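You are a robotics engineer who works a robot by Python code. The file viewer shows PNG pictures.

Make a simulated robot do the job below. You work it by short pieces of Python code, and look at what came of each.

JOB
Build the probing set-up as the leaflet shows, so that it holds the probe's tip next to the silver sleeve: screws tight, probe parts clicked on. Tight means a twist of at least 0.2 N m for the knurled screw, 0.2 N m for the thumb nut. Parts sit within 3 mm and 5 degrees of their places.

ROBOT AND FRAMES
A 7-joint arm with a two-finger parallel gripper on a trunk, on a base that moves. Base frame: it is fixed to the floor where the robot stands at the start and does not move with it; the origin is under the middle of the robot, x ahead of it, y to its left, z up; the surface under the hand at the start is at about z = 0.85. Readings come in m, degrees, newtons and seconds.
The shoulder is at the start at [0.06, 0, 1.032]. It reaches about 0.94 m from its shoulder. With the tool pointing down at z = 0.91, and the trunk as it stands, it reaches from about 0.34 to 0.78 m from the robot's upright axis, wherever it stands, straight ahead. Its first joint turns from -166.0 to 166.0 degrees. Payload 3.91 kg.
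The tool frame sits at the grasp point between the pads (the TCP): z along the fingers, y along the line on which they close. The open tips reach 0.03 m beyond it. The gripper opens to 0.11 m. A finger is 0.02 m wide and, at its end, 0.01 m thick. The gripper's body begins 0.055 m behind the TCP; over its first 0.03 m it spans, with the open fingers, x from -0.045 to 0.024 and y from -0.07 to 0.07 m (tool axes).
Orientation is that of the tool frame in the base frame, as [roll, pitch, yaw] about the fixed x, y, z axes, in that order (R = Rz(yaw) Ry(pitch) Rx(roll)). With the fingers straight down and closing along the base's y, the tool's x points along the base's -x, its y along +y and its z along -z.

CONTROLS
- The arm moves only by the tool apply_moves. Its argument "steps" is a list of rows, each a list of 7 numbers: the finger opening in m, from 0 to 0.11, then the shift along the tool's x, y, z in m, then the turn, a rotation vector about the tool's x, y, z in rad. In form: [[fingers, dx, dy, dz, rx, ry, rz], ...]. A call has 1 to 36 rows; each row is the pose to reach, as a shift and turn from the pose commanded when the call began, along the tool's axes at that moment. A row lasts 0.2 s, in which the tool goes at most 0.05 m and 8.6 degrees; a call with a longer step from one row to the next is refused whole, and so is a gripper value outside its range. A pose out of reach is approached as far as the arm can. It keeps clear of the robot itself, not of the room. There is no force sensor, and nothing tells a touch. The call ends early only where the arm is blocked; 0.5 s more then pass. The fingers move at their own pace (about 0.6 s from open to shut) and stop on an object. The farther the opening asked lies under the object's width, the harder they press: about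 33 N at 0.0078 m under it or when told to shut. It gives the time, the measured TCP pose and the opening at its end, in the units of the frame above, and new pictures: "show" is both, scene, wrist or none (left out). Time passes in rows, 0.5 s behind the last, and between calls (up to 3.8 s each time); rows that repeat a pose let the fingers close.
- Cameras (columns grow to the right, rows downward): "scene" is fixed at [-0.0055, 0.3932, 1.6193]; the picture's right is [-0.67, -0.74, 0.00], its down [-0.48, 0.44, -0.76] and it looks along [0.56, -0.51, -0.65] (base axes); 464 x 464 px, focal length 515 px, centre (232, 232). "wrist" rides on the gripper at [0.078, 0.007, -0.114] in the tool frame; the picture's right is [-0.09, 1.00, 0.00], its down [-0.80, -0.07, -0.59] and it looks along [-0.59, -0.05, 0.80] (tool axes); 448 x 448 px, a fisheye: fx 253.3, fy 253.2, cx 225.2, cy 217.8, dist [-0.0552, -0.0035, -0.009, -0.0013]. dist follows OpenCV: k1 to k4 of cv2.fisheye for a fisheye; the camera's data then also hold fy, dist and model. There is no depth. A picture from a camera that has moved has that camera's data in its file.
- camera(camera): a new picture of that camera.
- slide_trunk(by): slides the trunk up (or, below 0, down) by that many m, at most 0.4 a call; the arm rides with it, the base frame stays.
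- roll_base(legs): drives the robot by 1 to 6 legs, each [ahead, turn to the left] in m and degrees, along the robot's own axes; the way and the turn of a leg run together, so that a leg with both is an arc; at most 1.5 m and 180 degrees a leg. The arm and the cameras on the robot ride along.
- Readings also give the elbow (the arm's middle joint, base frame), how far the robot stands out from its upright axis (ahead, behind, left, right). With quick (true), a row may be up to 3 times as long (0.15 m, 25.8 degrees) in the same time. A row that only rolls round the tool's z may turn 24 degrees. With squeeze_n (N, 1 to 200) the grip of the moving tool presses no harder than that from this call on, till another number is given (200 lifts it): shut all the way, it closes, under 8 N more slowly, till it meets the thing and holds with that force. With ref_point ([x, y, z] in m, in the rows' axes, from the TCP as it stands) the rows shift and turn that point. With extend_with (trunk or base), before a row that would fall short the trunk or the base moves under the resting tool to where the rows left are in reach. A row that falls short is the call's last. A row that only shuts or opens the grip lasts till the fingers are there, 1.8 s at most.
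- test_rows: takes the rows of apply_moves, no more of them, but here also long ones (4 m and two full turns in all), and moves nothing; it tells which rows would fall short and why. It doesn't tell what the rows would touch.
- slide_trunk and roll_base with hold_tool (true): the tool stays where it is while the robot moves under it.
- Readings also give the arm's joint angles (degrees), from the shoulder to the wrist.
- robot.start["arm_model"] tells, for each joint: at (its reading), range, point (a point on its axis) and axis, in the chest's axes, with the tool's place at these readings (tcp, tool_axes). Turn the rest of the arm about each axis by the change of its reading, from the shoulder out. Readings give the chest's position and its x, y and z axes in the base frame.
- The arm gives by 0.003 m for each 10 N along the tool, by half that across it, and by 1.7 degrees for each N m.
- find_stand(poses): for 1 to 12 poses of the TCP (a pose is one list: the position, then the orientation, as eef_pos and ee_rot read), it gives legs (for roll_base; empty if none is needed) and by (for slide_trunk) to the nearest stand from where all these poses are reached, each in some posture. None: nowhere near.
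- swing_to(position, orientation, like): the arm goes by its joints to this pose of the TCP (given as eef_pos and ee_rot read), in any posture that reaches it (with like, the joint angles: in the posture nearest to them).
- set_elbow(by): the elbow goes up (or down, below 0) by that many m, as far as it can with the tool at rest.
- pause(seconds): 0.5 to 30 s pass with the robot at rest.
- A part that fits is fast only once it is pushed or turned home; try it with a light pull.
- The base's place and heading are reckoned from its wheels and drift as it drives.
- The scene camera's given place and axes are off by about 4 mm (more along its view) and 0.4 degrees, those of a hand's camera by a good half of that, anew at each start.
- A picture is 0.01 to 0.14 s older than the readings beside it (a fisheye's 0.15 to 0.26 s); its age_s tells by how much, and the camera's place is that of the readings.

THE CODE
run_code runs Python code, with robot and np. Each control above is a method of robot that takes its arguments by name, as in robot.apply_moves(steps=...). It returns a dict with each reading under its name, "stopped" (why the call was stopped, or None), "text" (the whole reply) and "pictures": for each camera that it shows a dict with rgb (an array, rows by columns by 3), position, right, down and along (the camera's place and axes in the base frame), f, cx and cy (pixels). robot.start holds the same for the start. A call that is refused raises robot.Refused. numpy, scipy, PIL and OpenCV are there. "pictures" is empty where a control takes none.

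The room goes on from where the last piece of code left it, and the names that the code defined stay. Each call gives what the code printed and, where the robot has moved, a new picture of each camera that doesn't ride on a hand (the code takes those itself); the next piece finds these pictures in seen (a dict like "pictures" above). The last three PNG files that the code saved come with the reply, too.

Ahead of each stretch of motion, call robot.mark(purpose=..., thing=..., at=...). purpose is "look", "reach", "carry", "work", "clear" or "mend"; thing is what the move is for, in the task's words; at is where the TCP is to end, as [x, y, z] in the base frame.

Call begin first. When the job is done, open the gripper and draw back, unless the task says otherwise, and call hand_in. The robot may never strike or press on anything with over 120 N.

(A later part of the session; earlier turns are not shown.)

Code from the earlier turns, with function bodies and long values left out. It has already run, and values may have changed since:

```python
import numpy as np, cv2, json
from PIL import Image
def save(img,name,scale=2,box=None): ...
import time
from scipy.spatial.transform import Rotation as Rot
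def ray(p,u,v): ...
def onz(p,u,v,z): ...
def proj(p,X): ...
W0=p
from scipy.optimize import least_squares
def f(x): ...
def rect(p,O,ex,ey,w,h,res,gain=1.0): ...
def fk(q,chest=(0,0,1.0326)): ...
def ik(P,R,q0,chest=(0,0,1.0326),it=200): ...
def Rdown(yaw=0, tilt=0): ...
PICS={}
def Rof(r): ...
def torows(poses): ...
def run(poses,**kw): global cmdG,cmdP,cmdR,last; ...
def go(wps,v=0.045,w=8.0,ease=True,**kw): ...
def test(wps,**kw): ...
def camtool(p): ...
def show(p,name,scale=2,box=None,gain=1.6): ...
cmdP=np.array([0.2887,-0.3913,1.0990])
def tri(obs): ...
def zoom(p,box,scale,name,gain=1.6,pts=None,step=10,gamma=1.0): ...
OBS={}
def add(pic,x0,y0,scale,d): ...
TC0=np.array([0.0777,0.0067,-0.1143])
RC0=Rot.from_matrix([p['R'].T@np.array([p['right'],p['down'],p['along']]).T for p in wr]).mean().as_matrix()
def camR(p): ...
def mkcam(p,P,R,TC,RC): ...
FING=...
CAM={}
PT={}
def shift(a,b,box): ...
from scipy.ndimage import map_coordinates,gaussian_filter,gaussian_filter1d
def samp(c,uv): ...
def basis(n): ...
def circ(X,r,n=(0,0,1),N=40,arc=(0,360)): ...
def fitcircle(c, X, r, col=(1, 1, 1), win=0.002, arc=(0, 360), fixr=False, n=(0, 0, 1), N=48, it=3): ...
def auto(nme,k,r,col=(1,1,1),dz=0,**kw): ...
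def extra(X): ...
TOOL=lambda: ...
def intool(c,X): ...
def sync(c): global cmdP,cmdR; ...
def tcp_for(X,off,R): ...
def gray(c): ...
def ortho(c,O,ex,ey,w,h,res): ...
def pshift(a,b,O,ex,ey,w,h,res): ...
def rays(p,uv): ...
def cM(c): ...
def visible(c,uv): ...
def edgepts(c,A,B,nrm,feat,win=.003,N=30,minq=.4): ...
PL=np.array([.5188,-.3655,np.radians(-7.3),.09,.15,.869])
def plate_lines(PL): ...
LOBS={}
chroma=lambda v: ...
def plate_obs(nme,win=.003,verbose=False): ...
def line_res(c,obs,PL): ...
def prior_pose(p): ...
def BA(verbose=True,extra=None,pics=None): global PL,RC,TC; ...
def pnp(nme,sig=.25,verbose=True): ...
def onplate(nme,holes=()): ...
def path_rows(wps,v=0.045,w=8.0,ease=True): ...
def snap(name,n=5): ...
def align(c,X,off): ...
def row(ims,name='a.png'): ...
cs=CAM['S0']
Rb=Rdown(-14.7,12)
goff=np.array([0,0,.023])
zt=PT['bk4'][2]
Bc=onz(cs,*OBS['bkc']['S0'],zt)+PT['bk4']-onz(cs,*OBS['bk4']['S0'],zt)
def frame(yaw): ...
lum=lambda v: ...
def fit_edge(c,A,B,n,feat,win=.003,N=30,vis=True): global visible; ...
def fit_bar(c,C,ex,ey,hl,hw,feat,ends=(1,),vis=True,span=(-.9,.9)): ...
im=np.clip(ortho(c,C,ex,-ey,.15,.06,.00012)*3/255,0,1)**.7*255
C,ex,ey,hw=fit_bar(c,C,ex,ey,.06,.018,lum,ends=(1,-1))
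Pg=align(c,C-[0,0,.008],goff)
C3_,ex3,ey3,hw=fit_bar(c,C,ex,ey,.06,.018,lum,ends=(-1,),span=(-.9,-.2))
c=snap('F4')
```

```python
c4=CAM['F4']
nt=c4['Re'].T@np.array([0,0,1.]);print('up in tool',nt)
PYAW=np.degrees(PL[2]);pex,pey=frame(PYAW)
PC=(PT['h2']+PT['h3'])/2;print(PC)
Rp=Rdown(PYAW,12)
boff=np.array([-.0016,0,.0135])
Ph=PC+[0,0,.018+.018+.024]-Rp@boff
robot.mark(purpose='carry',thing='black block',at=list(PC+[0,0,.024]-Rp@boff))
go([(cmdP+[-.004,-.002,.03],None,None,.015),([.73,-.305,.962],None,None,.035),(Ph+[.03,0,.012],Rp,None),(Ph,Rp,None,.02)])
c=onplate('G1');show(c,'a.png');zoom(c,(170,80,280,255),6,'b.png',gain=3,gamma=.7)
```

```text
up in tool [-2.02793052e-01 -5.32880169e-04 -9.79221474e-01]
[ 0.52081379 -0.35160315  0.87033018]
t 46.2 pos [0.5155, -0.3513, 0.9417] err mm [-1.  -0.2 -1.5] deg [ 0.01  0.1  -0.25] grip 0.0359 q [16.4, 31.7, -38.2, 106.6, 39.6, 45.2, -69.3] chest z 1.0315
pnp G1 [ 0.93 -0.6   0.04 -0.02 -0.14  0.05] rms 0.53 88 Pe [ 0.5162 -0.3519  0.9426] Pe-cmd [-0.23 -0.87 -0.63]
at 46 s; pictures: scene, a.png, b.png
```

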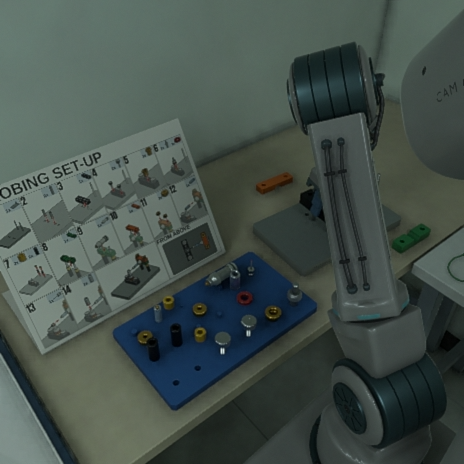

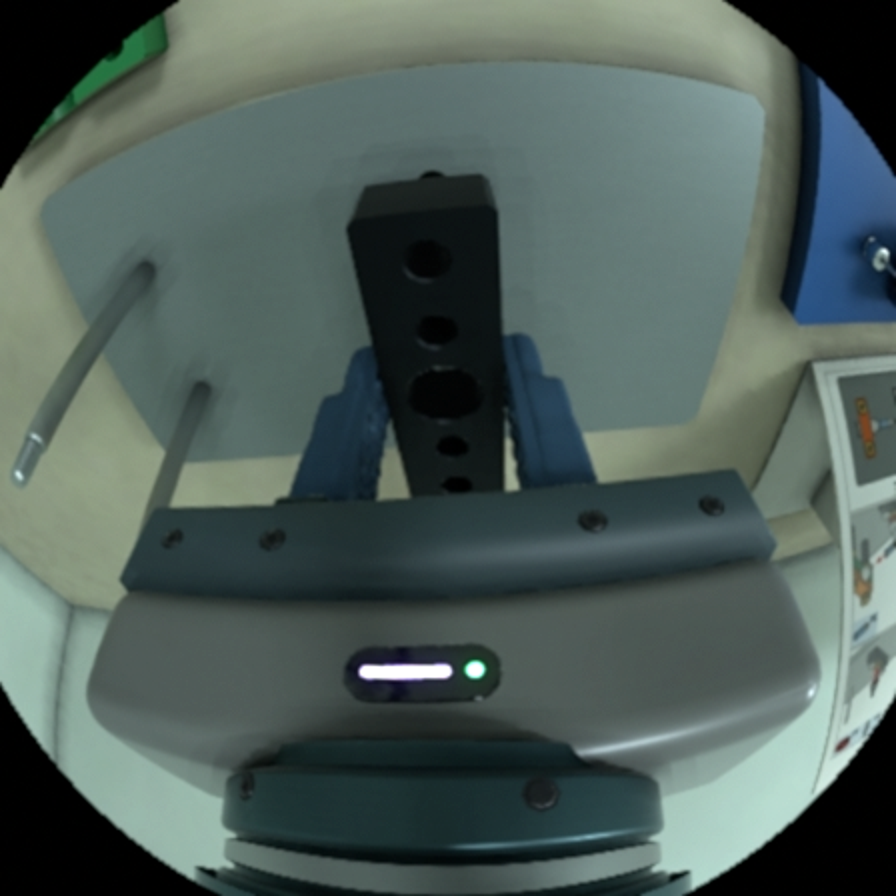

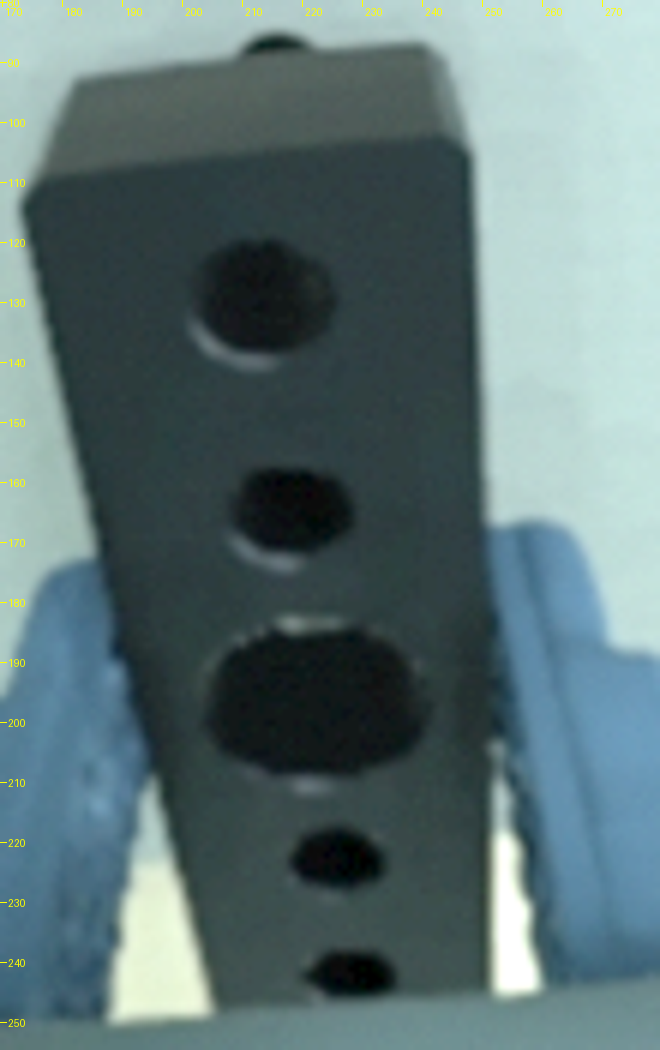

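```python
def toolcam(nme): return mkcam(PICS[nme],np.zeros(3),np.eye(3),TC,RC)
for nme in('F4','G1'):
  t=toolcam(nme)
  for dz in(0,-.0015):
    tx=np.cross([0,1.,0],nt);tx/=np.linalg.norm(tx);ty=np.cross(nt,tx)
    C0=boff+dz*nt+tx*(-dz*.8)
    Ct,tx2,ty2,hw=fit_bar(t,C0,tx,ty,.06,.018,lum,ends=(-1,),vis=False,span=(-.9,-.35))
    far=[fit_edge(t,Ct+sg*hw*ty2+.025*tx2,Ct+sg*hw*ty2+.045*tx2,sg*ty2,lum,.002,12,False) for sg in(1,-1)]
    hs=[]
    for s_,r_ in((-.046,.0055),(-.024,.0055),(0,.011),(.024,.005)):
        X,rr,e=fitcircle(t,Ct+s_*tx2,r_,n=nt);hs.append([((X-Ct)@tx2*1e3).round(2),((X-Ct)@ty2*1e3).round(2),round(rr*2e3,2)])
    print(nme,dz,(Ct*1e3).round(2),tx2.round(4),np.array(hs).tolist(),[round((f[0]+f[1])*500,2) for f in far])
```

```text
width 35.32 taper 0.12 rms [np.float64(0.06), np.float64(0.06)] ends {-1: np.float64(60.24)}
F4 0 [-1.6  -0.12 13.5 ] [-9.792e-01 -6.000e-04  2.028e-01] [[-46.97, 0.11, 11.07], [-25.25, 0.19, 10.53], [-0.59, 0.26, 22.51], [22.55, 0.38, 10.21]] [np.float64(-0.01), np.float64(-0.02)]
width 35.81 taper 0.11 rms [np.float64(0.06), np.float64(0.06)] ends {-1: np.float64(60.83)}
F4 -0.0015 [-2.47 -0.23 15.21] [-9.792e-01 -3.000e-04  2.028e-01] [[-47.38, 0.11, 11.22], [-25.36, 0.2, 10.68], [-0.35, 0.26, 22.82], [23.1, 0.36, 10.35]] [np.float64(-0.02), np.float64(0.02)]
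width 35.24 taper -0.03 rms [np.float64(0.05), np.float64(0.05)] ends {-1: np.float64(60.25)}
G1 0 [-1.6  -0.16 13.5 ] [-0.9792 -0.0013  0.2028] [[-46.96, 0.45, 11.06], [-25.12, 0.43, 10.14], [-1.05, 0.17, 21.23], [22.73, 0.39, 10.19]] [np.float64(0.07), np.float64(-0.09)]
width 35.72 taper -0.03 rms [np.float64(0.05), np.float64(0.06)] ends {-1: np.float64(60.83)}
G1 -0.0015 [-2.47 -0.28 15.21] [-0.9792 -0.0011  0.2028] [[-47.36, 0.46, 11.22], [-25.22, 0.44, 10.28], [-0.82, 0.17, 21.52], [23.29, 0.39, 10.33]] [np.float64(0.07), np.float64(-0.1)]
at 46 s; pictures: none, as the robot has not moved
```

```python
c=CAM['G1']
tx=np.array([-.9792,-.001,.2028]);boff=boff-.0005*nt-.00025*tx+[0,-.00015,0]
print('block up',c['Re']@nt,'yaw',np.degrees(np.arctan2(*(c['Re']@tx)[[1,0]])),PYAW)
T=PC+[0,0,.018+.024]
go([(align(c,T+[0,0,.003],boff),None,None,.007)])
c=onplate('G2');print('block err',(c['Pe']+c['Re']@boff-T)*1e3,'yaw',np.degrees(np.arctan2(*(c['Re']@tx)[[1,0]])))
robot.mark(purpose='work',thing='black block',at=list(PC+[0,0,.024]-Rp@boff))
Pa=align(c,T,boff)
go([(Pa+[0,0,.001],None,None),(Pa-[0,0,.006],None,None,.0025)],ease=False)
c=onplate('G3');e=(c['Pe']+c['Re']@boff-T)*1e3;print('block err',e)
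if e[2]<-4.3:
    go([(Pa-[0,0,.021],None,None,.004)],ease=False)
    c=onplate('G4');e=(c['Pe']+c['Re']@boff-T)*1e3;print('block err',e)
show(c,'a.png');zoom(c,(170,80,280,255),6,'b.png',gain=3,gamma=.7)
```

```text
block up [-0.00689676 -0.00112857  0.99997558] yaw -7.307537744631133 -7.151632439991871
t 47.3 pos [0.5169, -0.3511, 0.9277] err mm [-0.  -1.  -1.6] deg [ 0.12  0.19 -0.23] grip 0.0359 q [17.2, 32.9, -36.9, 107.1, 41.0, 43.6, -70.4] chest z 1.0315
pnp G2 [-0.6   0.81 -0.07  0.02 -0.05  0.09] rms 0.51 89 Pe [ 0.5169 -0.3507  0.9278] Pe-cmd [-0.02 -0.59 -1.57]
block err [0.18090703 0.29993647 2.05113063] yaw -7.311297813838459
t 48.6 pos [0.5164, -0.352, 0.9207] err mm [-0.4 -1.6 -0.6] deg [ 0.1  -0.01 -0.23] grip 0.0359 q [17.8, 33.5, -36.2, 107.5, 41.7, 42.7, -71.1] chest z 1.0315
pnp G3 [ 0.06  0.64 -0.65  0.03 -0.07  0.12] rms 0.53 76 Pe [ 0.5164 -0.351   0.9199] Pe-cmd [-0.32 -0.64 -1.33]
block err [-0.28190918 -0.0426793  -5.75292673]
t 49.7 pos [0.5171, -0.3507, 0.9083] err mm [ 0.3 -0.3  2. ] deg [ 0.01  0.1  -0.15] grip 0.0359 q [18.3, 34.5, -35.2, 107.7, 42.5, 41.4, -71.8] chest z 1.0317
pnp G4 [-0.05 -0.43  0.54 -0.03 -0.03  0.05] rms 0.55 74 Pe [ 0.5169 -0.3512  0.9092] Pe-cmd [ 0.14 -0.83  2.89]
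block err [  0.15240406  -0.27666391 -16.53867841]
at 50 s; pictures: scene, a.png, b.png
```

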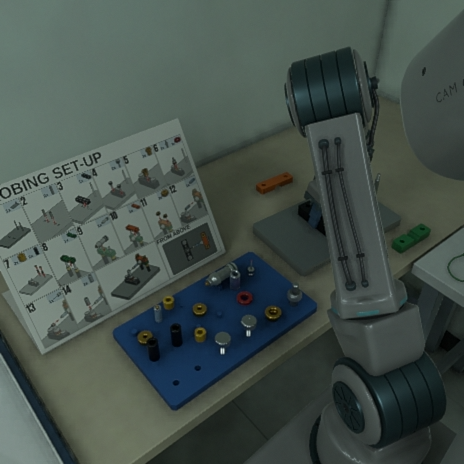

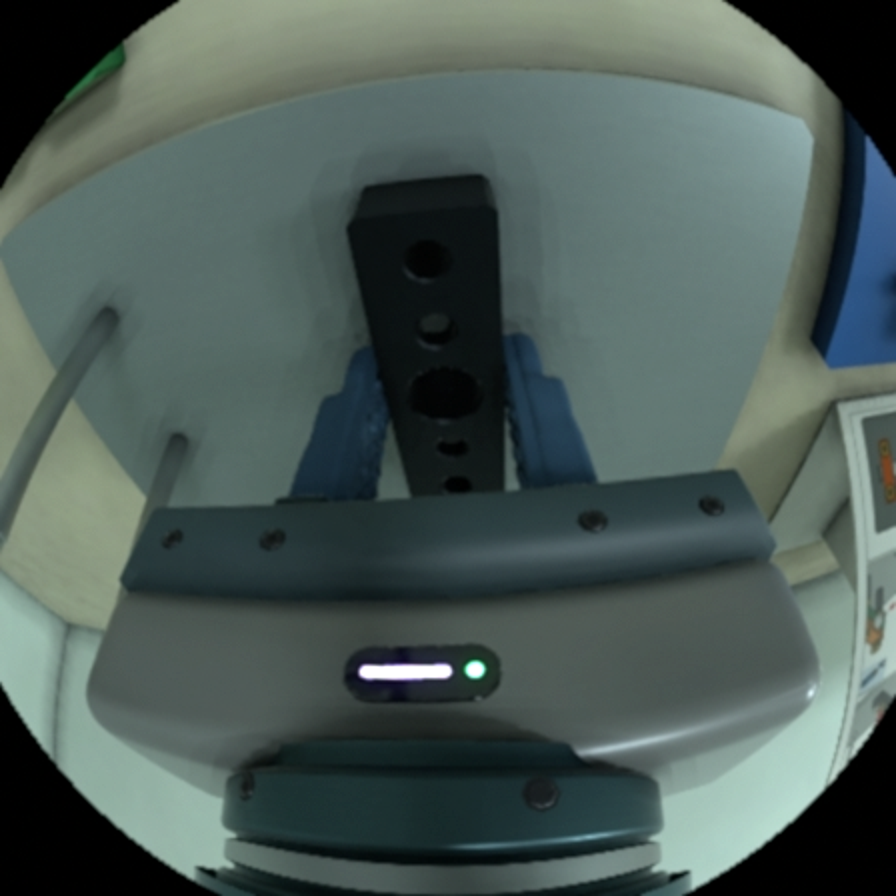

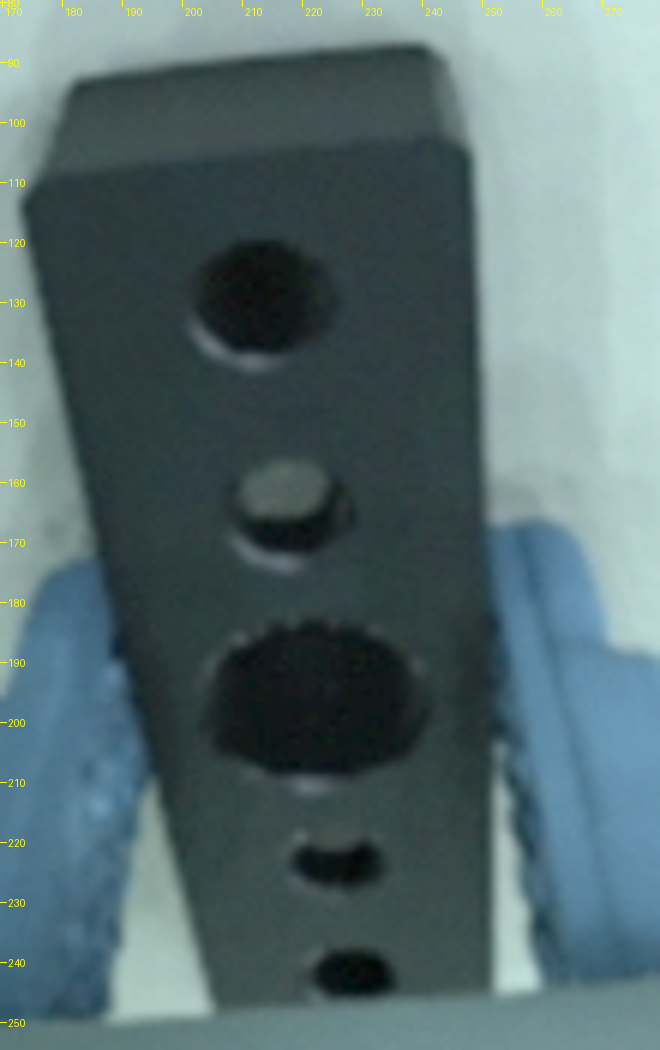

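```python
robot.mark(purpose='clear',thing='black block',at=[.517,-.351,.95])
go([(cmdP+[0,0,.003],None,None),(cmdP+[0,0,.003],None,.055),(cmdP+[0,0,.045],None,.055,.025)])
c=onplate('G5')
for z in(.892,.894,.896):
    C0=np.array([*PC[:2],z])
    Ct,e1,e2,hw=fit_bar(c,C0,pex,pey,.06,.018,lum,ends=(-1,1),span=(-.9,.9))
    hs=[]
    for s_,r_ in((-.046,.0055),(0,.011),(.046,.005)):
        X,rr,e=fitcircle(c,Ct+s_*e1,r_);hs.append([((X-C0)@pex*1e3).round(2),((X-C0)@pey*1e3).round(2),round(rr*2e3,2)])
    print(z,((Ct-C0)*1e3).round(2),np.array(hs).tolist())
zoom(c,(170,70,280,235),7,'b.png',gain=3,gamma=.7,pts=np.concatenate([proj(c,circ([*PT[k][:2],.8885],.004)) for k in('h2','h3')]+[proj(c,[PC-.06*pex+s*pey for s in np.linspace(-.018,.018,20)])]))
```

```text
t 51.2 pos [0.518, -0.3505, 0.9512] err mm [ 1.2 -0.1 -0.1] deg [ 0.01  0.1  -0.15] grip 0.0549 q [15.0, 31.1, -39.5, 106.2, 38.8, 46.2, -68.0] chest z 1.0314
pnp G5 [ 0.23  0.72 -0.88  0.04 -0.06  0.02] rms 0.52 90 Pe [ 0.5177 -0.3494  0.9502] Pe-cmd [ 0.98  0.99 -1.1 ]
width 36.47 taper -0.29 rms [np.float64(0.1), np.float64(0.11)] ends {-1: np.float64(64.22), 1: np.float64(64.2)}
0.892 [-0.03 -0.2   0.  ] [[-43.82, 0.66, 11.1], [2.97, 0.64, 22.97], [50.03, -0.26, 9.69]]
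width 35.99 taper 0.03 rms [np.float64(0.12), np.float64(0.1)] ends {-1: np.float64(64.54), 1: np.float64(62.75)}
0.894 [-0.01 -0.05  0.  ] [[-44.07, 0.74, 10.1], [1.55, 0.78, 22.71], [48.05, -0.11, 9.63]]
Traceback (most recent call last):
  File "code38", line 7, in <module>
    Ct,e1,e2,hw=fit_bar(c,C0,pex,pey,.06,.018,lum,ends=(-1,1),span=(-.9,.9))
                ~~~~~~~^^^^^^^^^^^^^^^^^^^^^^^^^^^^^^^^^^^^^^^^^^^^^^^^^^^^^
  File "code33", line 28, in fit_bar
    e={sg:fit_edge(c,C+sg*hl*ex-.7*hw*ey,C+sg*hl*ex+.7*hw*ey,sg*ex,feat,.005,N=12,vis=vis) for sg in ends}
          ~~~~~~~~^^^^^^^^^^^^^^^^^^^^^^^^^^^^^^^^^^^^^^^^^^^^^^^^^^^^^^^^^^^^^^^^^^^^^^^^
  File "code33", line 17, in fit_edge
    co=np.polyfit(t,d,1,w=w);e=d-np.polyval(co,t);w=1/np.sqrt(1+(e/.0002)**2)
TypeError: expected non-empty vector for x
at 51 s; pictures: scene
```

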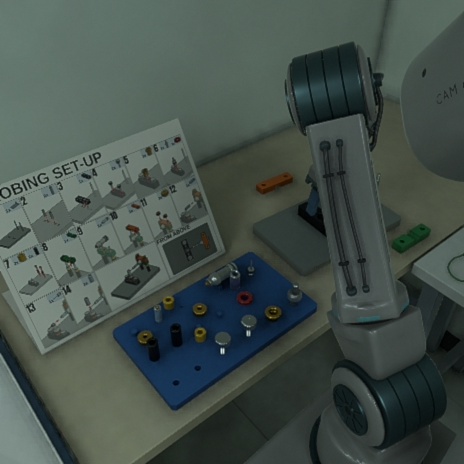

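```python
c=CAM['G5']
for z in(.895,.896,.897):
    C0=np.array([*PC[:2],z]);hs=[]
    for s_,r_ in((-.046,.0055),(0,.011),(.046,.005)):
        X,rr,e=fitcircle(c,C0+s_*pex,r_);hs.append([((X-C0)@pex*1e3).round(2),((X-C0)@pey*1e3).round(2),round(rr*2e3,2)])
    print(z,np.array(hs).tolist(),fit_edge(c,C0+.06*pex-.012*pey,C0+.06*pex+.012*pey,pex,lum,.004,12))
zoom(c,(170,70,280,235),7,'b.png',gain=3,gamma=.7,pts=np.concatenate([proj(c,circ([*PT[k][:2],.8885],.004)) for k in('h2','h3')]+[proj(c,[PC+[0,0,dz]+q*.0597*pex+s*pey for s in np.linspace(-.018,.018,20)]) for q,dz in((-1,0),(-1,.0255),(1,.0255))]))
```

```text
0.895 [[-44.42, 0.33, 9.43], [0.86, 0.84, 22.56], [47.05, -0.04, 9.57]] (np.float64(0.0014742123738734187), np.float64(0.0018308486122369007), np.float64(0.00017509581764661516), 12)
0.896 [[-44.85, 0.28, 9.35], [0.16, 0.91, 22.41], [46.05, 0.03, 9.5]] (np.float64(0.00034479158355783373), np.float64(0.0007312796085630286), np.float64(0.00017487987358297887), 12)
0.897 [[-45.25, 0.34, 9.29], [-0.54, 0.97, 22.26], [45.04, 0.1, 9.44]] (np.float64(-0.000781256625859823), np.float64(-0.00036201309353740846), np.float64(0.00017248304747885743), 12)
at 51 s; pictures: b.png
```

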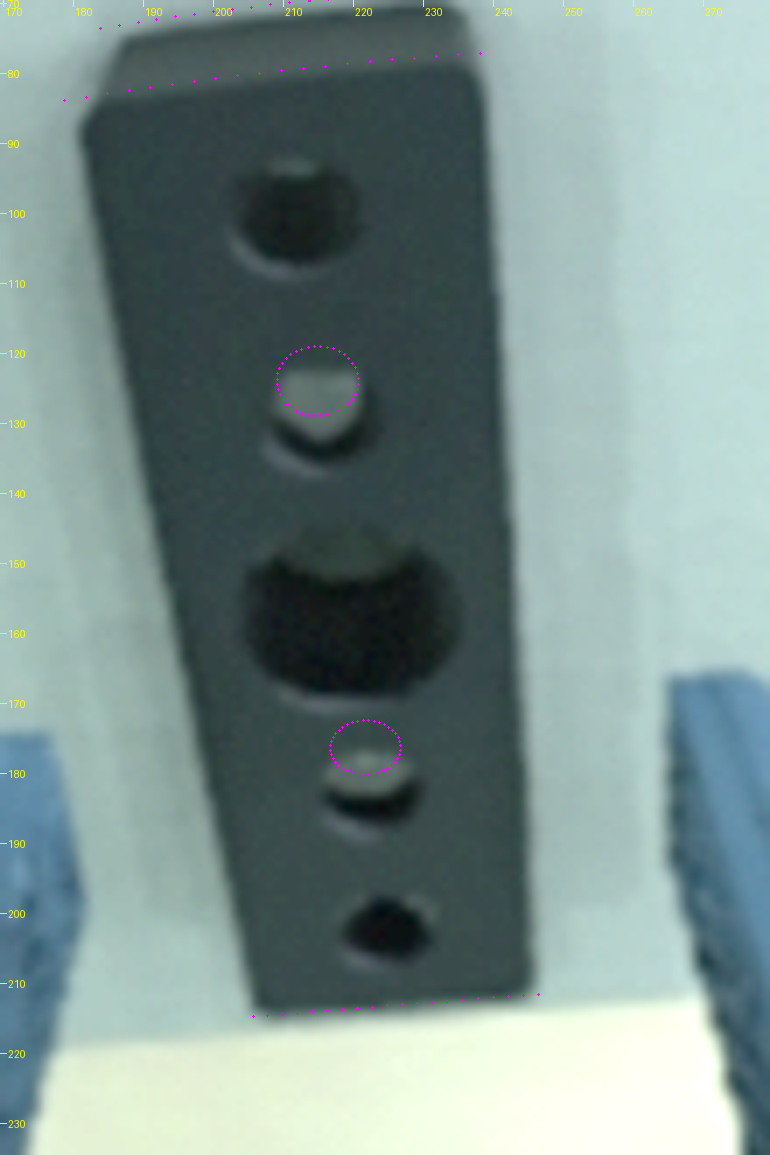

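```python
ims=[np.clip(ortho(CAM[k],[PL[0],PL[1],PL[5]],-pey,-pex,.34,.22,.0005)*1.7,0,255).astype(np.uint8) for k in('G5','E3','W1','G1')]
for im in ims:
    for x in(40,640): im[::6,x]=(255,0,255)
    for y in(40,400): im[y,::6]=(255,0,255)
Image.fromarray(np.vstack([np.hstack(ims[:2]),np.hstack(ims[2:])])).save('a.png')
c=CAM['G5']
for i,d in LOBS['G5']: print(i,len(d),line_res(c,[(i,d)],PL).round(1))
for k in('G5','E3','W1','G1'):
    c=CAM[k];A,B,n=plate_lines(PL)[1];s=np.linspace(-.005,.012,18)
    P=np.array([A+t*(B-A)+ss*n for t in np.linspace(.3,.9,30) for ss in s]);v=samp(c,proj(c,P)).reshape(30,18,3).mean(0)
    print(k,round((c['position']-A)@n,3),lum(v).round(0),(chroma(v)*1e3).round(0))
```

```text
0 13 [-0.1  0.1  0.1  0.2  0.6  0.5 -0.6 -0.7 -0.4 -0.7  0.2  0.2 -0. ]
2 40 [ 0.  -0.5 -0.2  0.4 -0.4 -0.2 -0.1 -0.8 -0.2  0.2 -0.4 -0.4 -0.4  0.6
 -0.2 -0.3  0.3 -0.1 -0.1  0.2  0.2  0.1  0.2 -0.3 -0.1  0.1  0.1  0.2
  0.2  0.3  0.3  0.4 -0.  -0.1  0.7  0.2  0.3  0.1  0.  -0.1]
3 37 [ 0.6 -0.2  0.3  0.1 -0.1  0.6  0.3 -0.2  0.  -0.1 -0.1  0.2  0.5  0.1
  0.4  0.1 -0.2 -0.2 -0.1 -0.  -0.1 -0.  -0.   0.1 -0.   0.6 -0.3  0.1
 -0.3 -0.4  0.1  0.2  0.  -0.2 -0.2 -0.2  0.5]
G5 0.014 [200. 200. 200. 201. 201. 186. 180. 185. 191. 196. 198. 203. 210. 216.
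 222. 226. 229. 231.] [-53. -53. -51. -43. -26.  -5.  11.  17.  19.  19.  20.  20.  20.  21.
  22.  22.  22.  22.]
E3 0.013 [209. 209. 209. 210. 211. 205. 187. 190. 195. 200. 205. 209. 211. 216.
 221. 226. 231. 235.] [-53. -53. -53. -52. -44. -24.  -1.  14.  18.  19.  19.  19.  20.  20.
  20.  21.  21.  22.]
W1 0.215 [220. 218. 216. 211. 203. 193. 182. 173. 166. 160. 155. 151. 149. 147.
 149. 155. 166. 178.] [-50. -48. -46. -42. -38. -34. -29. -26. -25. -24. -23. -23. -22. -21.
 -17. -11.  -5.   0.]
G1 0.016 [213. 213. 214. 214. 215. 213. 195. 191. 197. 204. 208. 212. 217. 223.
 230. 236. 240. 242.] [-53. -53. -53. -50. -41. -22.  -2.  11.  17.  18.  19.  19.  19.  20.
  20.  21.  21.  21.]
at 51 s; pictures: a.png
```

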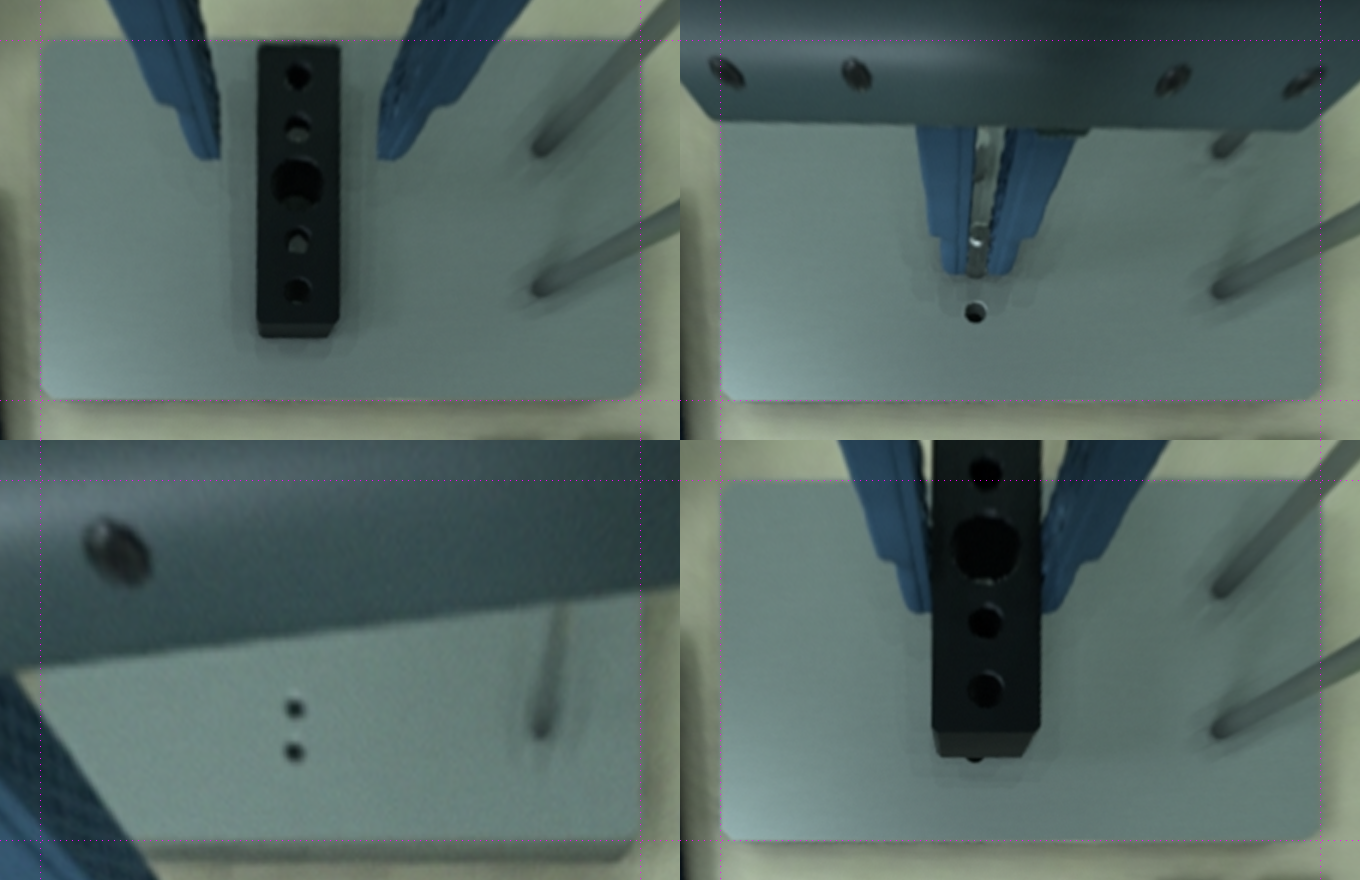

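```python
def edgepts(c,A,B,nrm,feat,win=.003,N=30,minq=.4):
    t=np.linspace(0,1,N);s=np.linspace(-win,win,41);C=A+t[:,None]*(B-A)
    uv=proj(c,(C[:,None,:]+s[None,:,None]*nrm).reshape(-1,3)).reshape(N,41,2)
    v=samp(c,uv)
    if feat is None: g=np.linalg.norm(np.gradient(gaussian_filter1d(v,2,axis=1,mode='nearest'),axis=1),axis=2)
    else: g=np.gradient(gaussian_filter1d(feat(v),2,axis=1,mode='nearest'),axis=1)
    j=np.clip(g.argmax(1),1,39);I=np.arange(N);g0,g1,g2=g[I,j-1],g[I,j],g[I,j+1]
    d=s[j]+np.clip(.5*(g0-g2)/np.minimum(g0-2*g1+g2,-1e-9),-1,1)*(s[1]-s[0])
    ok=(j>2)&(j<38)&visible(c,uv[:,0])&visible(c,uv[:,-1])
    if ok.sum()<3: return np.zeros((0,2)),d[ok][:0]
    ok&=g1>minq*np.median(g1[ok])
    edgepts.ok=ok
    return proj(c,C+d[:,None]*nrm)[ok],d[ok]
POSTZ=[.885,.955]
def plate_lines(PL):
    ex=np.array([np.cos(PL[2]),np.sin(PL[2]),0]);ey=np.array([-ex[1],ex[0],0]);C=np.array([PL[0],PL[1],PL[5]]);m=.012
    L=[(C+sg*PL[3]*ex-(PL[4]-m)*ey,C+sg*PL[3]*ex+(PL[4]-m)*ey,sg*ex) for sg in(1,-1)]+[(C+sg*PL[4]*ey-(PL[3]-m)*ex,C+sg*PL[4]*ey+(PL[3]-m)*ex,sg*ey) for sg in(1,-1)]
    for sg in(1,-1):
        X=C+sg*PL[6]*ex+PL[7]*ey;L.append((np.array([X[0],X[1],POSTZ[0]]),np.array([X[0],X[1],POSTZ[1]]),None))
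    return L
if len(PL)==6: PL=np.r_[PL,.035,((PT['postF']+PT['postN'])/2-[PL[0],PL[1],0])@pey]
USEPOST=True;POSTR=.0045
def plate_obs(nme,win=.003,verbose=False):
    c=CAM[nme];LOBS[nme]=[]
    for i,(A,B,n) in enumerate(plate_lines(PL)):
        if n is None:
            if not USEPOST: continue
            v=np.array(c['position'])-A;n=np.array([-v[1],v[0],0]);n/=np.linalg.norm(n);ds=[]
            for sg in(1,-1):
                uv,d=edgepts(c,A+sg*POSTR*n,B+sg*POSTR*n,sg*n,lum,max(win,.0025),N=14,minq=.3);full=np.full(14,np.nan)
                if len(d): full[edgepts.ok]=d
                ds.append(full)
            m=(ds[0]-ds[1])/2;wd=(ds[0]+ds[1]);k=np.isfinite(m)
            if k.sum()<3: continue
            k&=np.abs(wd-np.nanmedian(wd))<.0008;X=A+np.linspace(0,1,14)[:,None]*(B-A)+m[:,None]*n
            if k.sum()<3: continue
            LOBS[nme].append((i,rays(c,proj(c,X[k]))))
            if verbose: print('post',i,k.sum(),(np.median(m[k])*1e3).round(2),(m[k].std()*1e3).round(2),'d',(2e3*POSTR+np.median(wd[k])*1e3).round(1),end=' | ')
            continue
        if (np.array(c['position'])-A)@n>.045: continue
        uv,d=edgepts(c,A,B,n,None,win,N=40)
        if len(d)>=3:
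            k=np.abs(d-np.median(d))<.001
            if k.sum()<3: continue
            LOBS[nme].append((i,rays(c,uv[k])))
            if verbose: print(i,k.sum(),(np.median(d)*1e3).round(2),(d[k].std()*1e3).round(2),end=' | ')
    if verbose: print(nme)
PP=['A1','C1','C2','C3','C5','E1','E3','G1','G4','G5']
for k in PP: plate_obs(k,.003,True)
```

```text
0 23 -0.36 0.46 | 1 31 -0.46 0.53 | 2 33 -0.45 0.38 | 3 20 -0.13 0.59 | post 4 9 0.31 0.48 d 9.7 | post 5 11 -0.1 0.2 d 9.7 | A1
0 13 1.44 0.6 | 1 38 -0.21 0.33 | 2 39 -0.01 0.35 | 3 23 0.71 0.47 | post 4 12 0.21 0.08 d 9.5 | post 5 13 0.05 0.05 d 9.6 | C1
0 20 0.64 0.48 | 1 40 -0.29 0.22 | 2 39 -0.27 0.24 | 3 23 1.29 0.59 | post 4 11 0.54 0.18 d 9.7 | post 5 12 0.24 0.11 d 9.7 | C2
0 9 0.08 0.37 | 1 38 -0.26 0.17 | 2 36 -0.17 0.16 | 3 28 0.8 0.48 | post 4 6 0.56 0.11 d 9.7 | post 5 10 0.21 0.09 d 9.7 | C3
1 28 -0.27 0.2 | 2 37 -0.24 0.23 | 3 31 0.47 0.34 | post 4 5 0.28 0.09 d 10.0 | post 5 7 0.07 0.08 d 9.7 | C5
1 40 0.24 0.39 | 2 37 -0.05 0.3 | 3 26 0.52 0.44 | post 5 11 0.15 0.09 d 9.6 | E1
1 39 0.31 0.38 | 2 30 0.03 0.28 | 3 23 0.59 0.47 | post 5 10 0.13 0.11 d 9.7 | E3
0 12 0.17 0.45 | 1 40 0.63 0.34 | 2 39 -0.02 0.26 | 3 35 0.52 0.29 | post 4 9 0.26 0.14 d 9.7 | post 5 12 0.15 0.08 d 9.6 | G1
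1 38 0.61 0.32 | 2 37 -0.01 0.29 | 3 30 0.49 0.32 | post 4 3 0.33 0.05 d 9.9 | post 5 9 0.13 0.06 d 9.6 | G4
0 9 1.0 0.31 | 1 40 -0.28 0.34 | 2 39 0.04 0.23 | 3 34 0.5 0.36 | post 4 8 -0.04 0.14 d 9.6 | post 5 11 -0.47 0.07 d 9.6 | G5
at 51 s; pictures: none, as the robot has not moved
```

```python
def line_res(c,obs,PL):
    L=plate_lines(PL);o=np.array(c['position']);M=cM(c);r=[]
    for i,d in obs:
        n=np.cross(L[i][0]-o,L[i][1]-o);n/=np.linalg.norm(n);r.append(d@(M@n)*253*(1.6 if i>3 else .45))
    return np.concatenate(r) if r else np.zeros(0)
def BA(verbose=True,extra=None,pics=None):
    global TC,RC,PL
    if pics is None: pics=sorted({n for o in OBS.values() for n in o}|set(LOBS))
    pts=[k for k,o in OBS.items() if len([n for n in o if n in pics])>1]
    X0=np.array([PT[k] if k in PT else tri([(CAM[n],*uv) for n,uv in OBS[k].items()])[0] for k in pts]);PL0=PL.copy()
    pri={n:(prior_pose(PICS[n]) if 'P' in PICS[n] else (np.array(PICS[n]['position']),camR(PICS[n]))) for n in pics}
    idx={n:[i for i,k in enumerate(pts) if n in OBS[k]] for n in pics};uv={n:np.array([OBS[pts[i]][n] for i in idx[n]]) for n in pics}
    NP=9+len(PL);sm={n:{k:PICS[n][k] for k in('f','cx','cy','fy','dist','model') if k in PICS[n]} for n in pics}
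    def unpack(x,full=False):
        tc=TC0+x[:3]*1e-3;rc=RC0@Rot.from_rotvec(np.radians(x[3:6])).as_matrix();cams={}
        D=x[NP:NP+6*len(pics)].reshape(-1,6);Rs=Rot.from_rotvec(np.radians(D[:,3:])).as_matrix()
        for j,n in enumerate(pics):
            P=pri[n][0]+D[j,:3]*1e-3;R=Rs[j]@pri[n][1];b=PICS[n] if full else sm[n]
            cams[n]=mkcam(b,P,R,tc,rc) if 'P' in PICS[n] else mkcam(b,P,R,np.zeros(3),np.eye(3))
        return tc,rc,cams,X0+x[NP+6*len(pics):].reshape(-1,3)*1e-3,PL0+x[9:NP]*1e-3
    def res(x):
        tc,rc,cams,X,pl=unpack(x);r=[x[:3]/2.3,x[3:6]/.25,x[6:9]/[1,1,.5]];Xd=dict(zip(pts,X))
        for j,n in enumerate(pics):
            d=x[NP+6*j:NP+6+6*j]
            s=(.6,.05) if 'P' in PICS[n] else (5,.4)
            if n=='W0': s=(2,.15)
            if n in('A1','A2','W1','B1'): s=(.9,.08)
            r+=[d[:3]/s[0],d[3:]/s[1]]
            if idx[n]: r.append(((proj(cams[n],X[idx[n]])-uv[n])/.3).ravel())
            if n in LOBS: r.append(line_res(cams[n],LOBS[n],pl)/.6)
        c=mkcam(sm['W0'] if 'W0' in sm else W0,np.zeros(3),np.eye(3),tc,rc)
        r.append(((proj(c,[[sx*(.01+x[6]*1e-3),sy*(g/2+x[8]*1e-3),.03+x[7]*1e-3] for (sx,sy,g),u in FING])-[u for _,u in FING])/.6).ravel())
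        d=Xd['h1']-Xd['h4'];L=plate_lines(pl)
        r.append([(np.arctan2(d[1],d[0])-pl[2])/1e-3,(pl[5]-Xd['h1'][2]+.0005)/7e-4,*((Xd['postF']-L[4][0])[:2]/2e-4),*((Xd['postN']-L[5][0])[:2]/2e-4)])
        if extra: r.append(np.array(extra(Xd)))
        return np.concatenate(r)
    o=least_squares(res,np.zeros(NP+6*len(pics)+3*len(pts)),loss='soft_l1',f_scale=1.5,max_nfev=12)
    TC,RC,cams,X,PL=unpack(o.x,True);CAM.update(cams);PT.update(zip(pts,X))
    sd=np.sqrt(np.diag(np.linalg.inv(o.jac.T@o.jac)))
    print('handeye',o.x[:9].round(2),'sd',sd[:9].round(2),'cost',o.cost,len(o.fun)-len(o.x),'PL',PL.round(4),np.degrees(PL[2]))
    for j,n in enumerate(pics): print(n,o.x[NP+6*j:NP+6+6*j].round(2),((cams[n]['Pe']-PICS[n]['cP'])*1e3).round(2) if 'cP' in PICS[n] else '')
    if verbose:
        for i,k in enumerate(pts): print(k,X[i].round(4),max(round(float(np.linalg.norm(proj(cams[n],X[i])[0]-u)),1) for n,u in OBS[k].items() if n in cams),end=' | ')
for k in list(LOBS):
    if k not in PP: del LOBS[k]
del OBS['or1']['A2']
t0=time.time();BA(extra=extra,pics=PP+['A2','B1','B2','B3','D1','S0','W0','W1','F1','F2']);print(time.time()-t0)
PYAW=np.degrees(PL[2]);pex,pey=frame(PYAW);PC=(PT['h2']+PT['h3'])/2
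c=CAM['G5']
for z in(.894,.895,.896):
    C0=np.array([*PC[:2],z]);hs=[]
    for s_,r_ in((0,.011),(.046,.005)):
        X,rr,e=fitcircle(c,C0+s_*pex,r_);hs.append([((X-C0)@pex*1e3).round(2),((X-C0)@pey*1e3).round(2),round(rr*2e3,2)])
    print(z,np.array(hs).tolist(),[np.mean(fit_edge(c,C0+q*.06*pex-.012*pey,C0+q*.06*pex+.012*pey,q*pex,lum,.003,12)[:2]).round(4) for q in(1,-1)])
zoom(c,(170,60,280,235),6,'b.png',gain=3,gamma=.7,pts=np.concatenate([proj(c,circ([*PT[k][:2],.8885],.004)) for k in('h2','h3')]+[proj(c,[PC+[0,0,dz]+q*.0597*pex+s*pey for s in np.linspace(-.018,.018,20)]) for q,dz in((-1,0),(-1,.024),(1,.024))]))
```

```text
handeye [ 0.49  1.48 -0.08 -0.11  0.23  0.2  -0.8  -0.31  0.5 ] sd [0.54 0.27 1.07 0.05 0.06 0.05 0.23 0.9  0.3 ] cost 178.30782491299453 1493 PL [ 0.5181 -0.3744 -0.1251  0.0902  0.1503  0.8698  0.0348 -0.0993] -7.164940606537763
A1 [ 1.09  0.47 -0.09 -0.1   0.01 -0.05] [ 2.25  1.27 -1.58]
C1 [-0.32 -0.26  0.12  0.01  0.05  0.05] [-0.55 -0.84 -0.02]
C2 [ 0.02  0.9  -0.77  0.04  0.02  0.01] [ 0.53  0.26 -0.05]
C3 [-0.14 -0.34  0.26 -0.03  0.02  0.  ] [-0.72 -0.29 -0.31]
C5 [-0.49 -0.19 -0.14 -0.02  0.01 -0.02] [-0.74 -0.35  4.41]
E1 [ 0.07  0.2   0.13 -0.01  0.    0.03] [ 0.2   0.06 -1.19]
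E3 [-0.02 -0.19  0.92 -0.03  0.   -0.01] [-0.54 -0.    0.67]
G1 [ 1.05 -0.75 -0.04  0.   -0.04 -0.  ] [-0.11 -1.03 -0.72]
G4 [-0.06 -0.55  0.39 -0.   -0.01  0.01] [ 0.13 -0.94  2.74]
G5 [-0.41  0.7  -0.94  0.02 -0.01 -0.  ] [ 0.34  0.97 -1.16]
A2 [-0.36 -1.52  0.34 -0.18 -0.02 -0.08] [ 1.33 -2.18 -1.33]
B1 [-0.39  0.04  0.03 -0.02  0.01 -0.06] [-0.2   0.29 -1.5 ]
B2 [ 0.29  0.1  -0.27  0.   -0.    0.04] [-0.78  0.1   0.47]
B3 [-0.07  0.07  0.59 -0.01 -0.   -0.01] [-0.59  0.46  0.29]
D1 [-0.55  0.25 -0.11 -0.    0.   -0.  ] [1.32 1.05 0.42]
S0 [ 0.1   0.29 -0.23  0.04  0.26  0.35] 
W0 [ 0.31 -0.05  0.17  0.02 -0.15 -0.11] 
W1 [-0.22 -0.02  0.44  0.15 -0.02 -0.03] [ 0.07 -0.32 -0.06]
F1 [-0.06  0.44  0.13  0.01  0.01  0.01] [ 0.57  1.15 -0.25]
F2 [ 1.06  0.54 -0.46  0.02 -0.03  0.03] [ 1.03  1.67 -1.06]
stud [ 0.4064 -0.1391  0.9164] 0.7 | bush [ 0.408  -0.0836  0.8791] 0.5 | screwB [0.4139 0.0362 0.9004] 0.9 | pinB [0.4162 0.0912 0.8873] 0.4 | pinA [0.4178 0.1361 0.8878] 0.4 | yel1 [0.4614 0.0476 0.8816] 0.3 | blk1 [0.4804 0.0854 0.908 ] 0.2 | blk2 [0.4828 0.1333 0.907 ] 0.3 | nut1 [0.5059 0.0123 0.8791] 0.3 | nut2 [0.5199 0.1254 0.8793] 0.2 | yel2 [0.5607 0.0439 0.8805] 0.2 | ext [0.545  0.0785 0.9009] 0.6 | ring [ 0.4747 -0.074   0.8709] 0.4 | sleeve [ 0.4858 -0.1232  0.9018] 0.6 | ruby [ 0.5185 -0.1324  0.9009] 0.5 | peg1 [ 0.4762 -0.0105  0.8731] 0.4 | peg2 [0.4786 0.0374 0.8736] 0.2 | peg3 [0.5482 0.1309 0.8709] 0.4 | peg4 [0.5435 0.0266 0.8629] 0.1 | ptip [ 0.5412 -0.0325  0.8862] 0.3 | screwA [ 0.4111 -0.0235  0.9005] 0.5 | h4 [ 0.4752 -0.3459  0.8699] 0.2 | h3 [ 0.497  -0.3487  0.8699] 0.4 | h2 [ 0.5445 -0.3546  0.8699] 0.4 | h1 [ 0.5665 -0.3574  0.8699] 0.9 | postN [ 0.4708 -0.4686  0.9791] 0.5 | postF [ 0.5403 -0.4773  0.9791] 0.8 | or1 [ 0.7137 -0.4427  0.8626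] 0.6 | or2 [ 0.7238 -0.3731  0.861 ] 0.8 | gr1 [ 0.3607 -0.5128  0.8677] 0.5 | gr2 [ 0.367  -0.4432  0.8677] 0.4 | bk4 [ 0.7683 -0.2602  0.8703] 0.1 | 17.88971257209778
0.894 [[0.93, 0.6, 22.66], [47.19, -0.24, 9.59]] [np.float64(0.0018), np.float64(-0.0011)]
0.895 [[0.24, 0.67, 22.52], [46.19, -0.17, 9.52]] [np.float64(0.0007), np.float64(-0.0008)]
0.896 [[-0.45, 0.73, 22.36], [45.2, -0.1, 9.46]] [np.float64(-0.0004), np.float64(-0.0005)]
at 51 s; pictures: b.png
```

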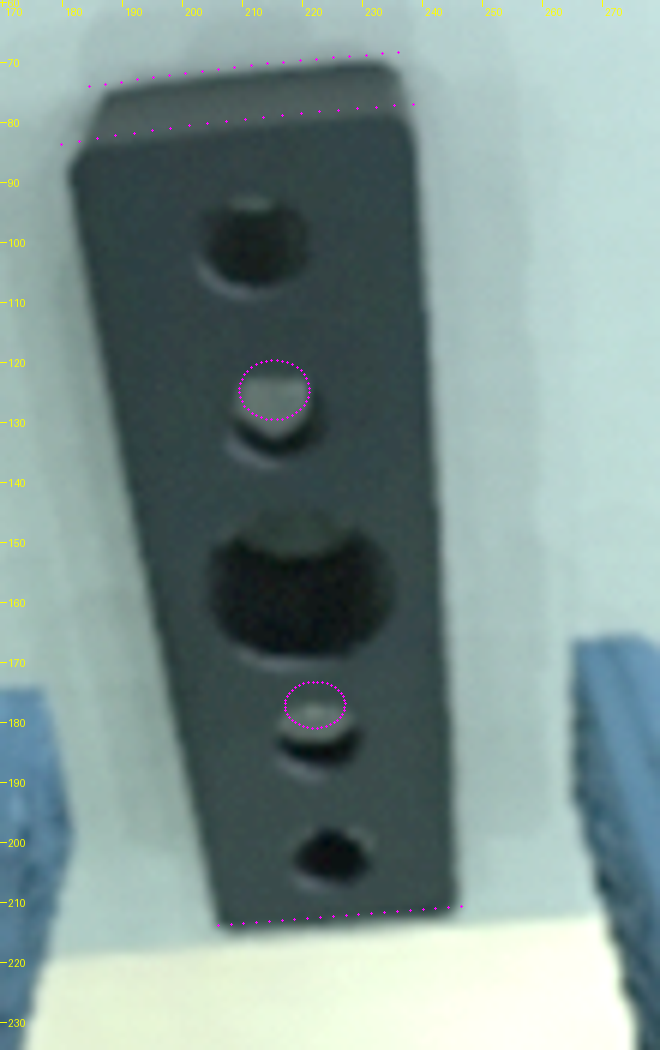

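```python
ims=[]
for nme,box in(('B3',(60,170,130,260)),('D1',(100,140,170,230))):
    c=CAM[nme];T=PT['screwB']
    pts=np.concatenate([proj(c,circ([T[0],T[1],z],r,N=24)) for z,r in((.9004,.0135),(.888,.0135),(.8625,.005))])
    ims.append(zoom(c,box,10,None,gain=2.2,gamma=.8,pts=pts))
row(ims)
c=CAM['S0'];pts=[]
for k in('screwA','screwB'):
    T=PT[k];pts+=[proj(c,circ([T[0],T[1],z],r,N=16)) for z,r in((.9004,.0135),(.888,.0135),(.8625,.005))]
zoom(c,(205,280,310,360),13,'b.png',gain=2.2,gamma=.8,pts=np.concatenate(pts))
```

```text
at 51 s; pictures: a.png, b.png
```

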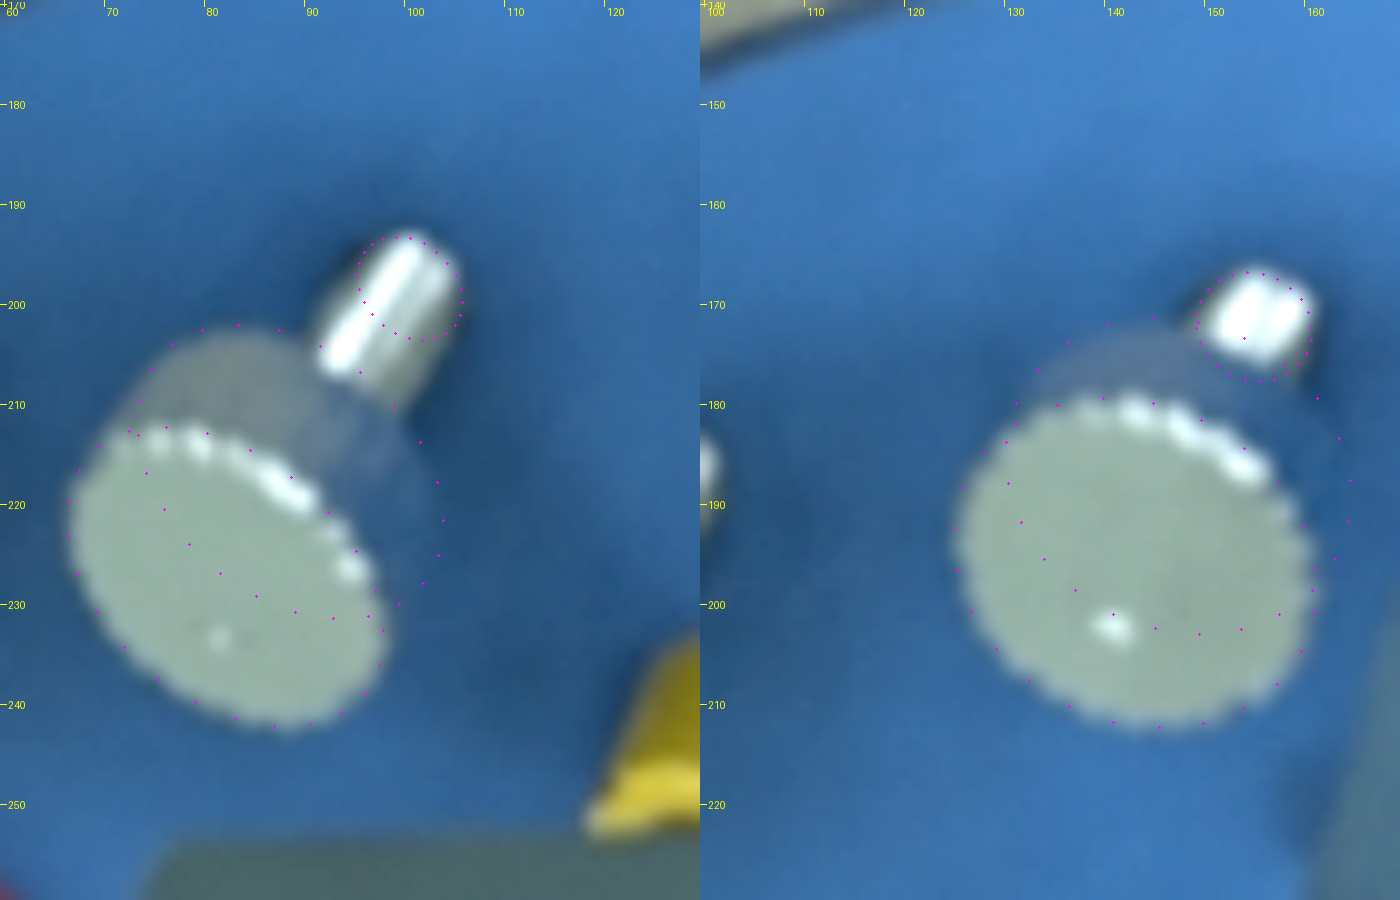

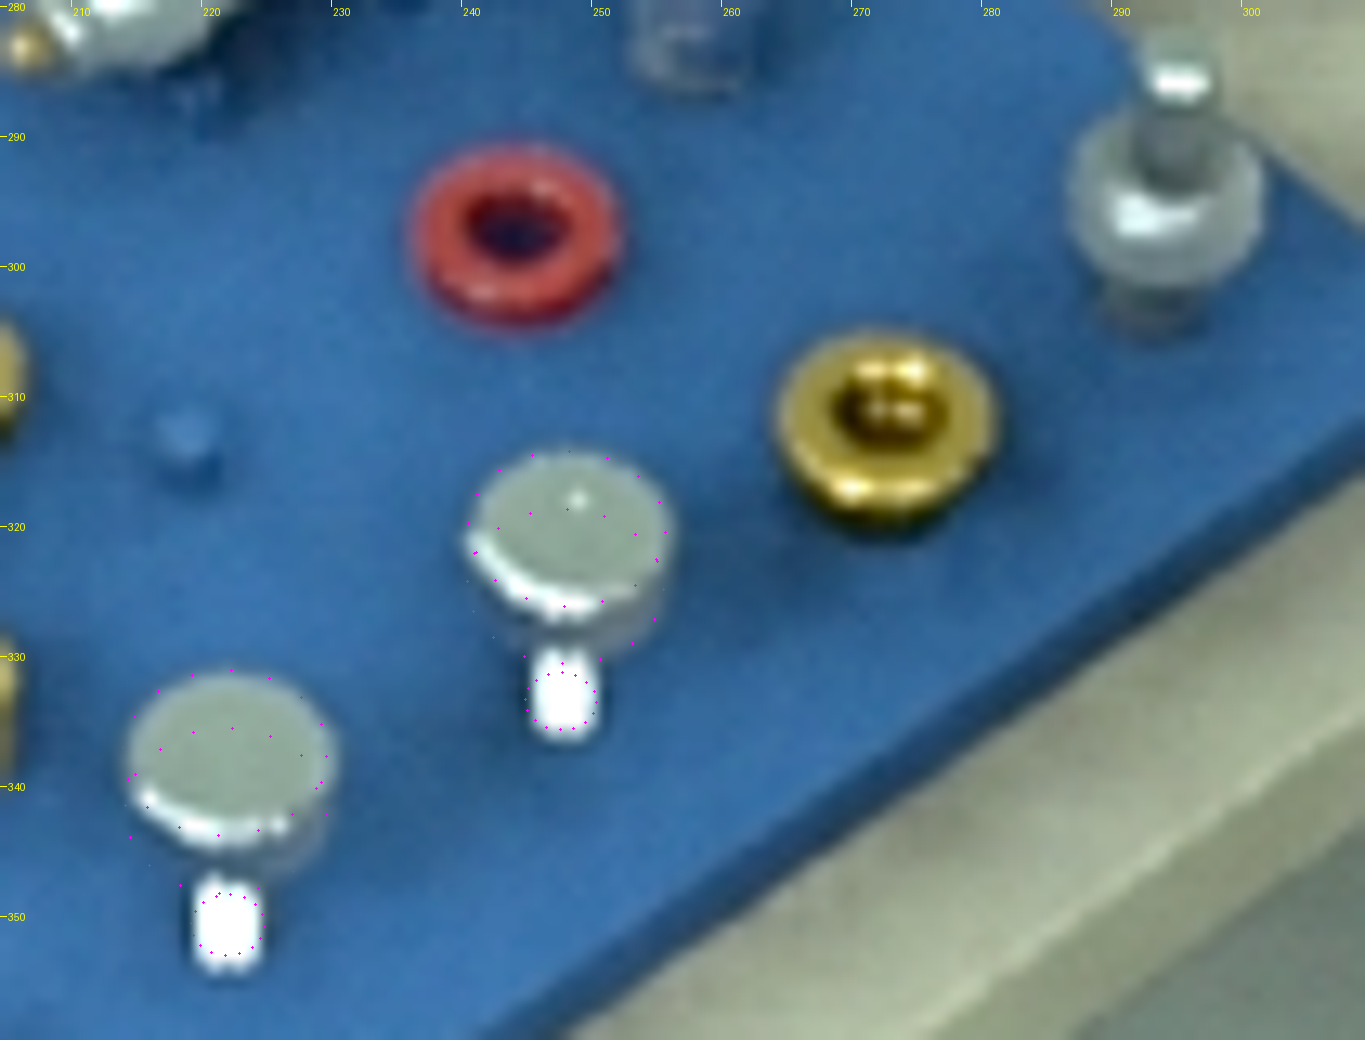

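```python
RS=Rdown(88);T=PT['screwA']
test([([.50,-.30,.985],Rdown(10,8),.045),([T[0]+.01,T[1]-.03,.975],RS,.045),([T[0],T[1],.945],RS,.045),([T[0],T[1],.92],RS,.045),([T[0],T[1],.99],RS,.045),([*PT['h1'][:2],.99],RS,.045),([*PT['h1'][:2],.93],RS,.045)])
robot.mark(purpose='reach',thing='first knurled screw',at=[T[0],T[1],.9205])
go([([.50,-.31,.985],Rdown(12,9),.045),([T[0]+.008,T[1]-.025,.975],Rdown(80),.045),([T[0],T[1],.945],RS,.045,.02)])
c=snap('H1');show(c,'a.png')
for k,r_,col in (('screwB',.0135,(-1,0,0)),('screwA',.0135,(-1,0,0)),('bush',.014,(-1,0,.5))): X,rr,e=fitcircle(c,PT[k],r_,col);print(k,((X-PT[k])*1e3).round(2),rr*2e3,e*1e3)
zoom(c,(170,130,280,230),9,'b.png',gain=1.6,pts=proj(c,circ(T,.0135)))
```

```text
every row is in reach
t 54.8 pos [0.4127, -0.0244, 0.9451] err mm [ 1.6 -0.9  0.1] deg [-0.09  0.3  -0.  ] grip 0.0448 q [-13.4, 1.0, -18.6, 142.9, 0.6, 36.4, -93.5] chest z 1.0314
screwB [0.41 1.24 0.  ] 25.90073354085954 0.18102057180496028
screwA [0.86 0.65 0.  ] 25.926643965974698 0.2122039839056022
bush [1.51 0.21 0.  ] 30.314239874807104 0.14721130462860588
at 55 s; pictures: scene, a.png, b.png
```

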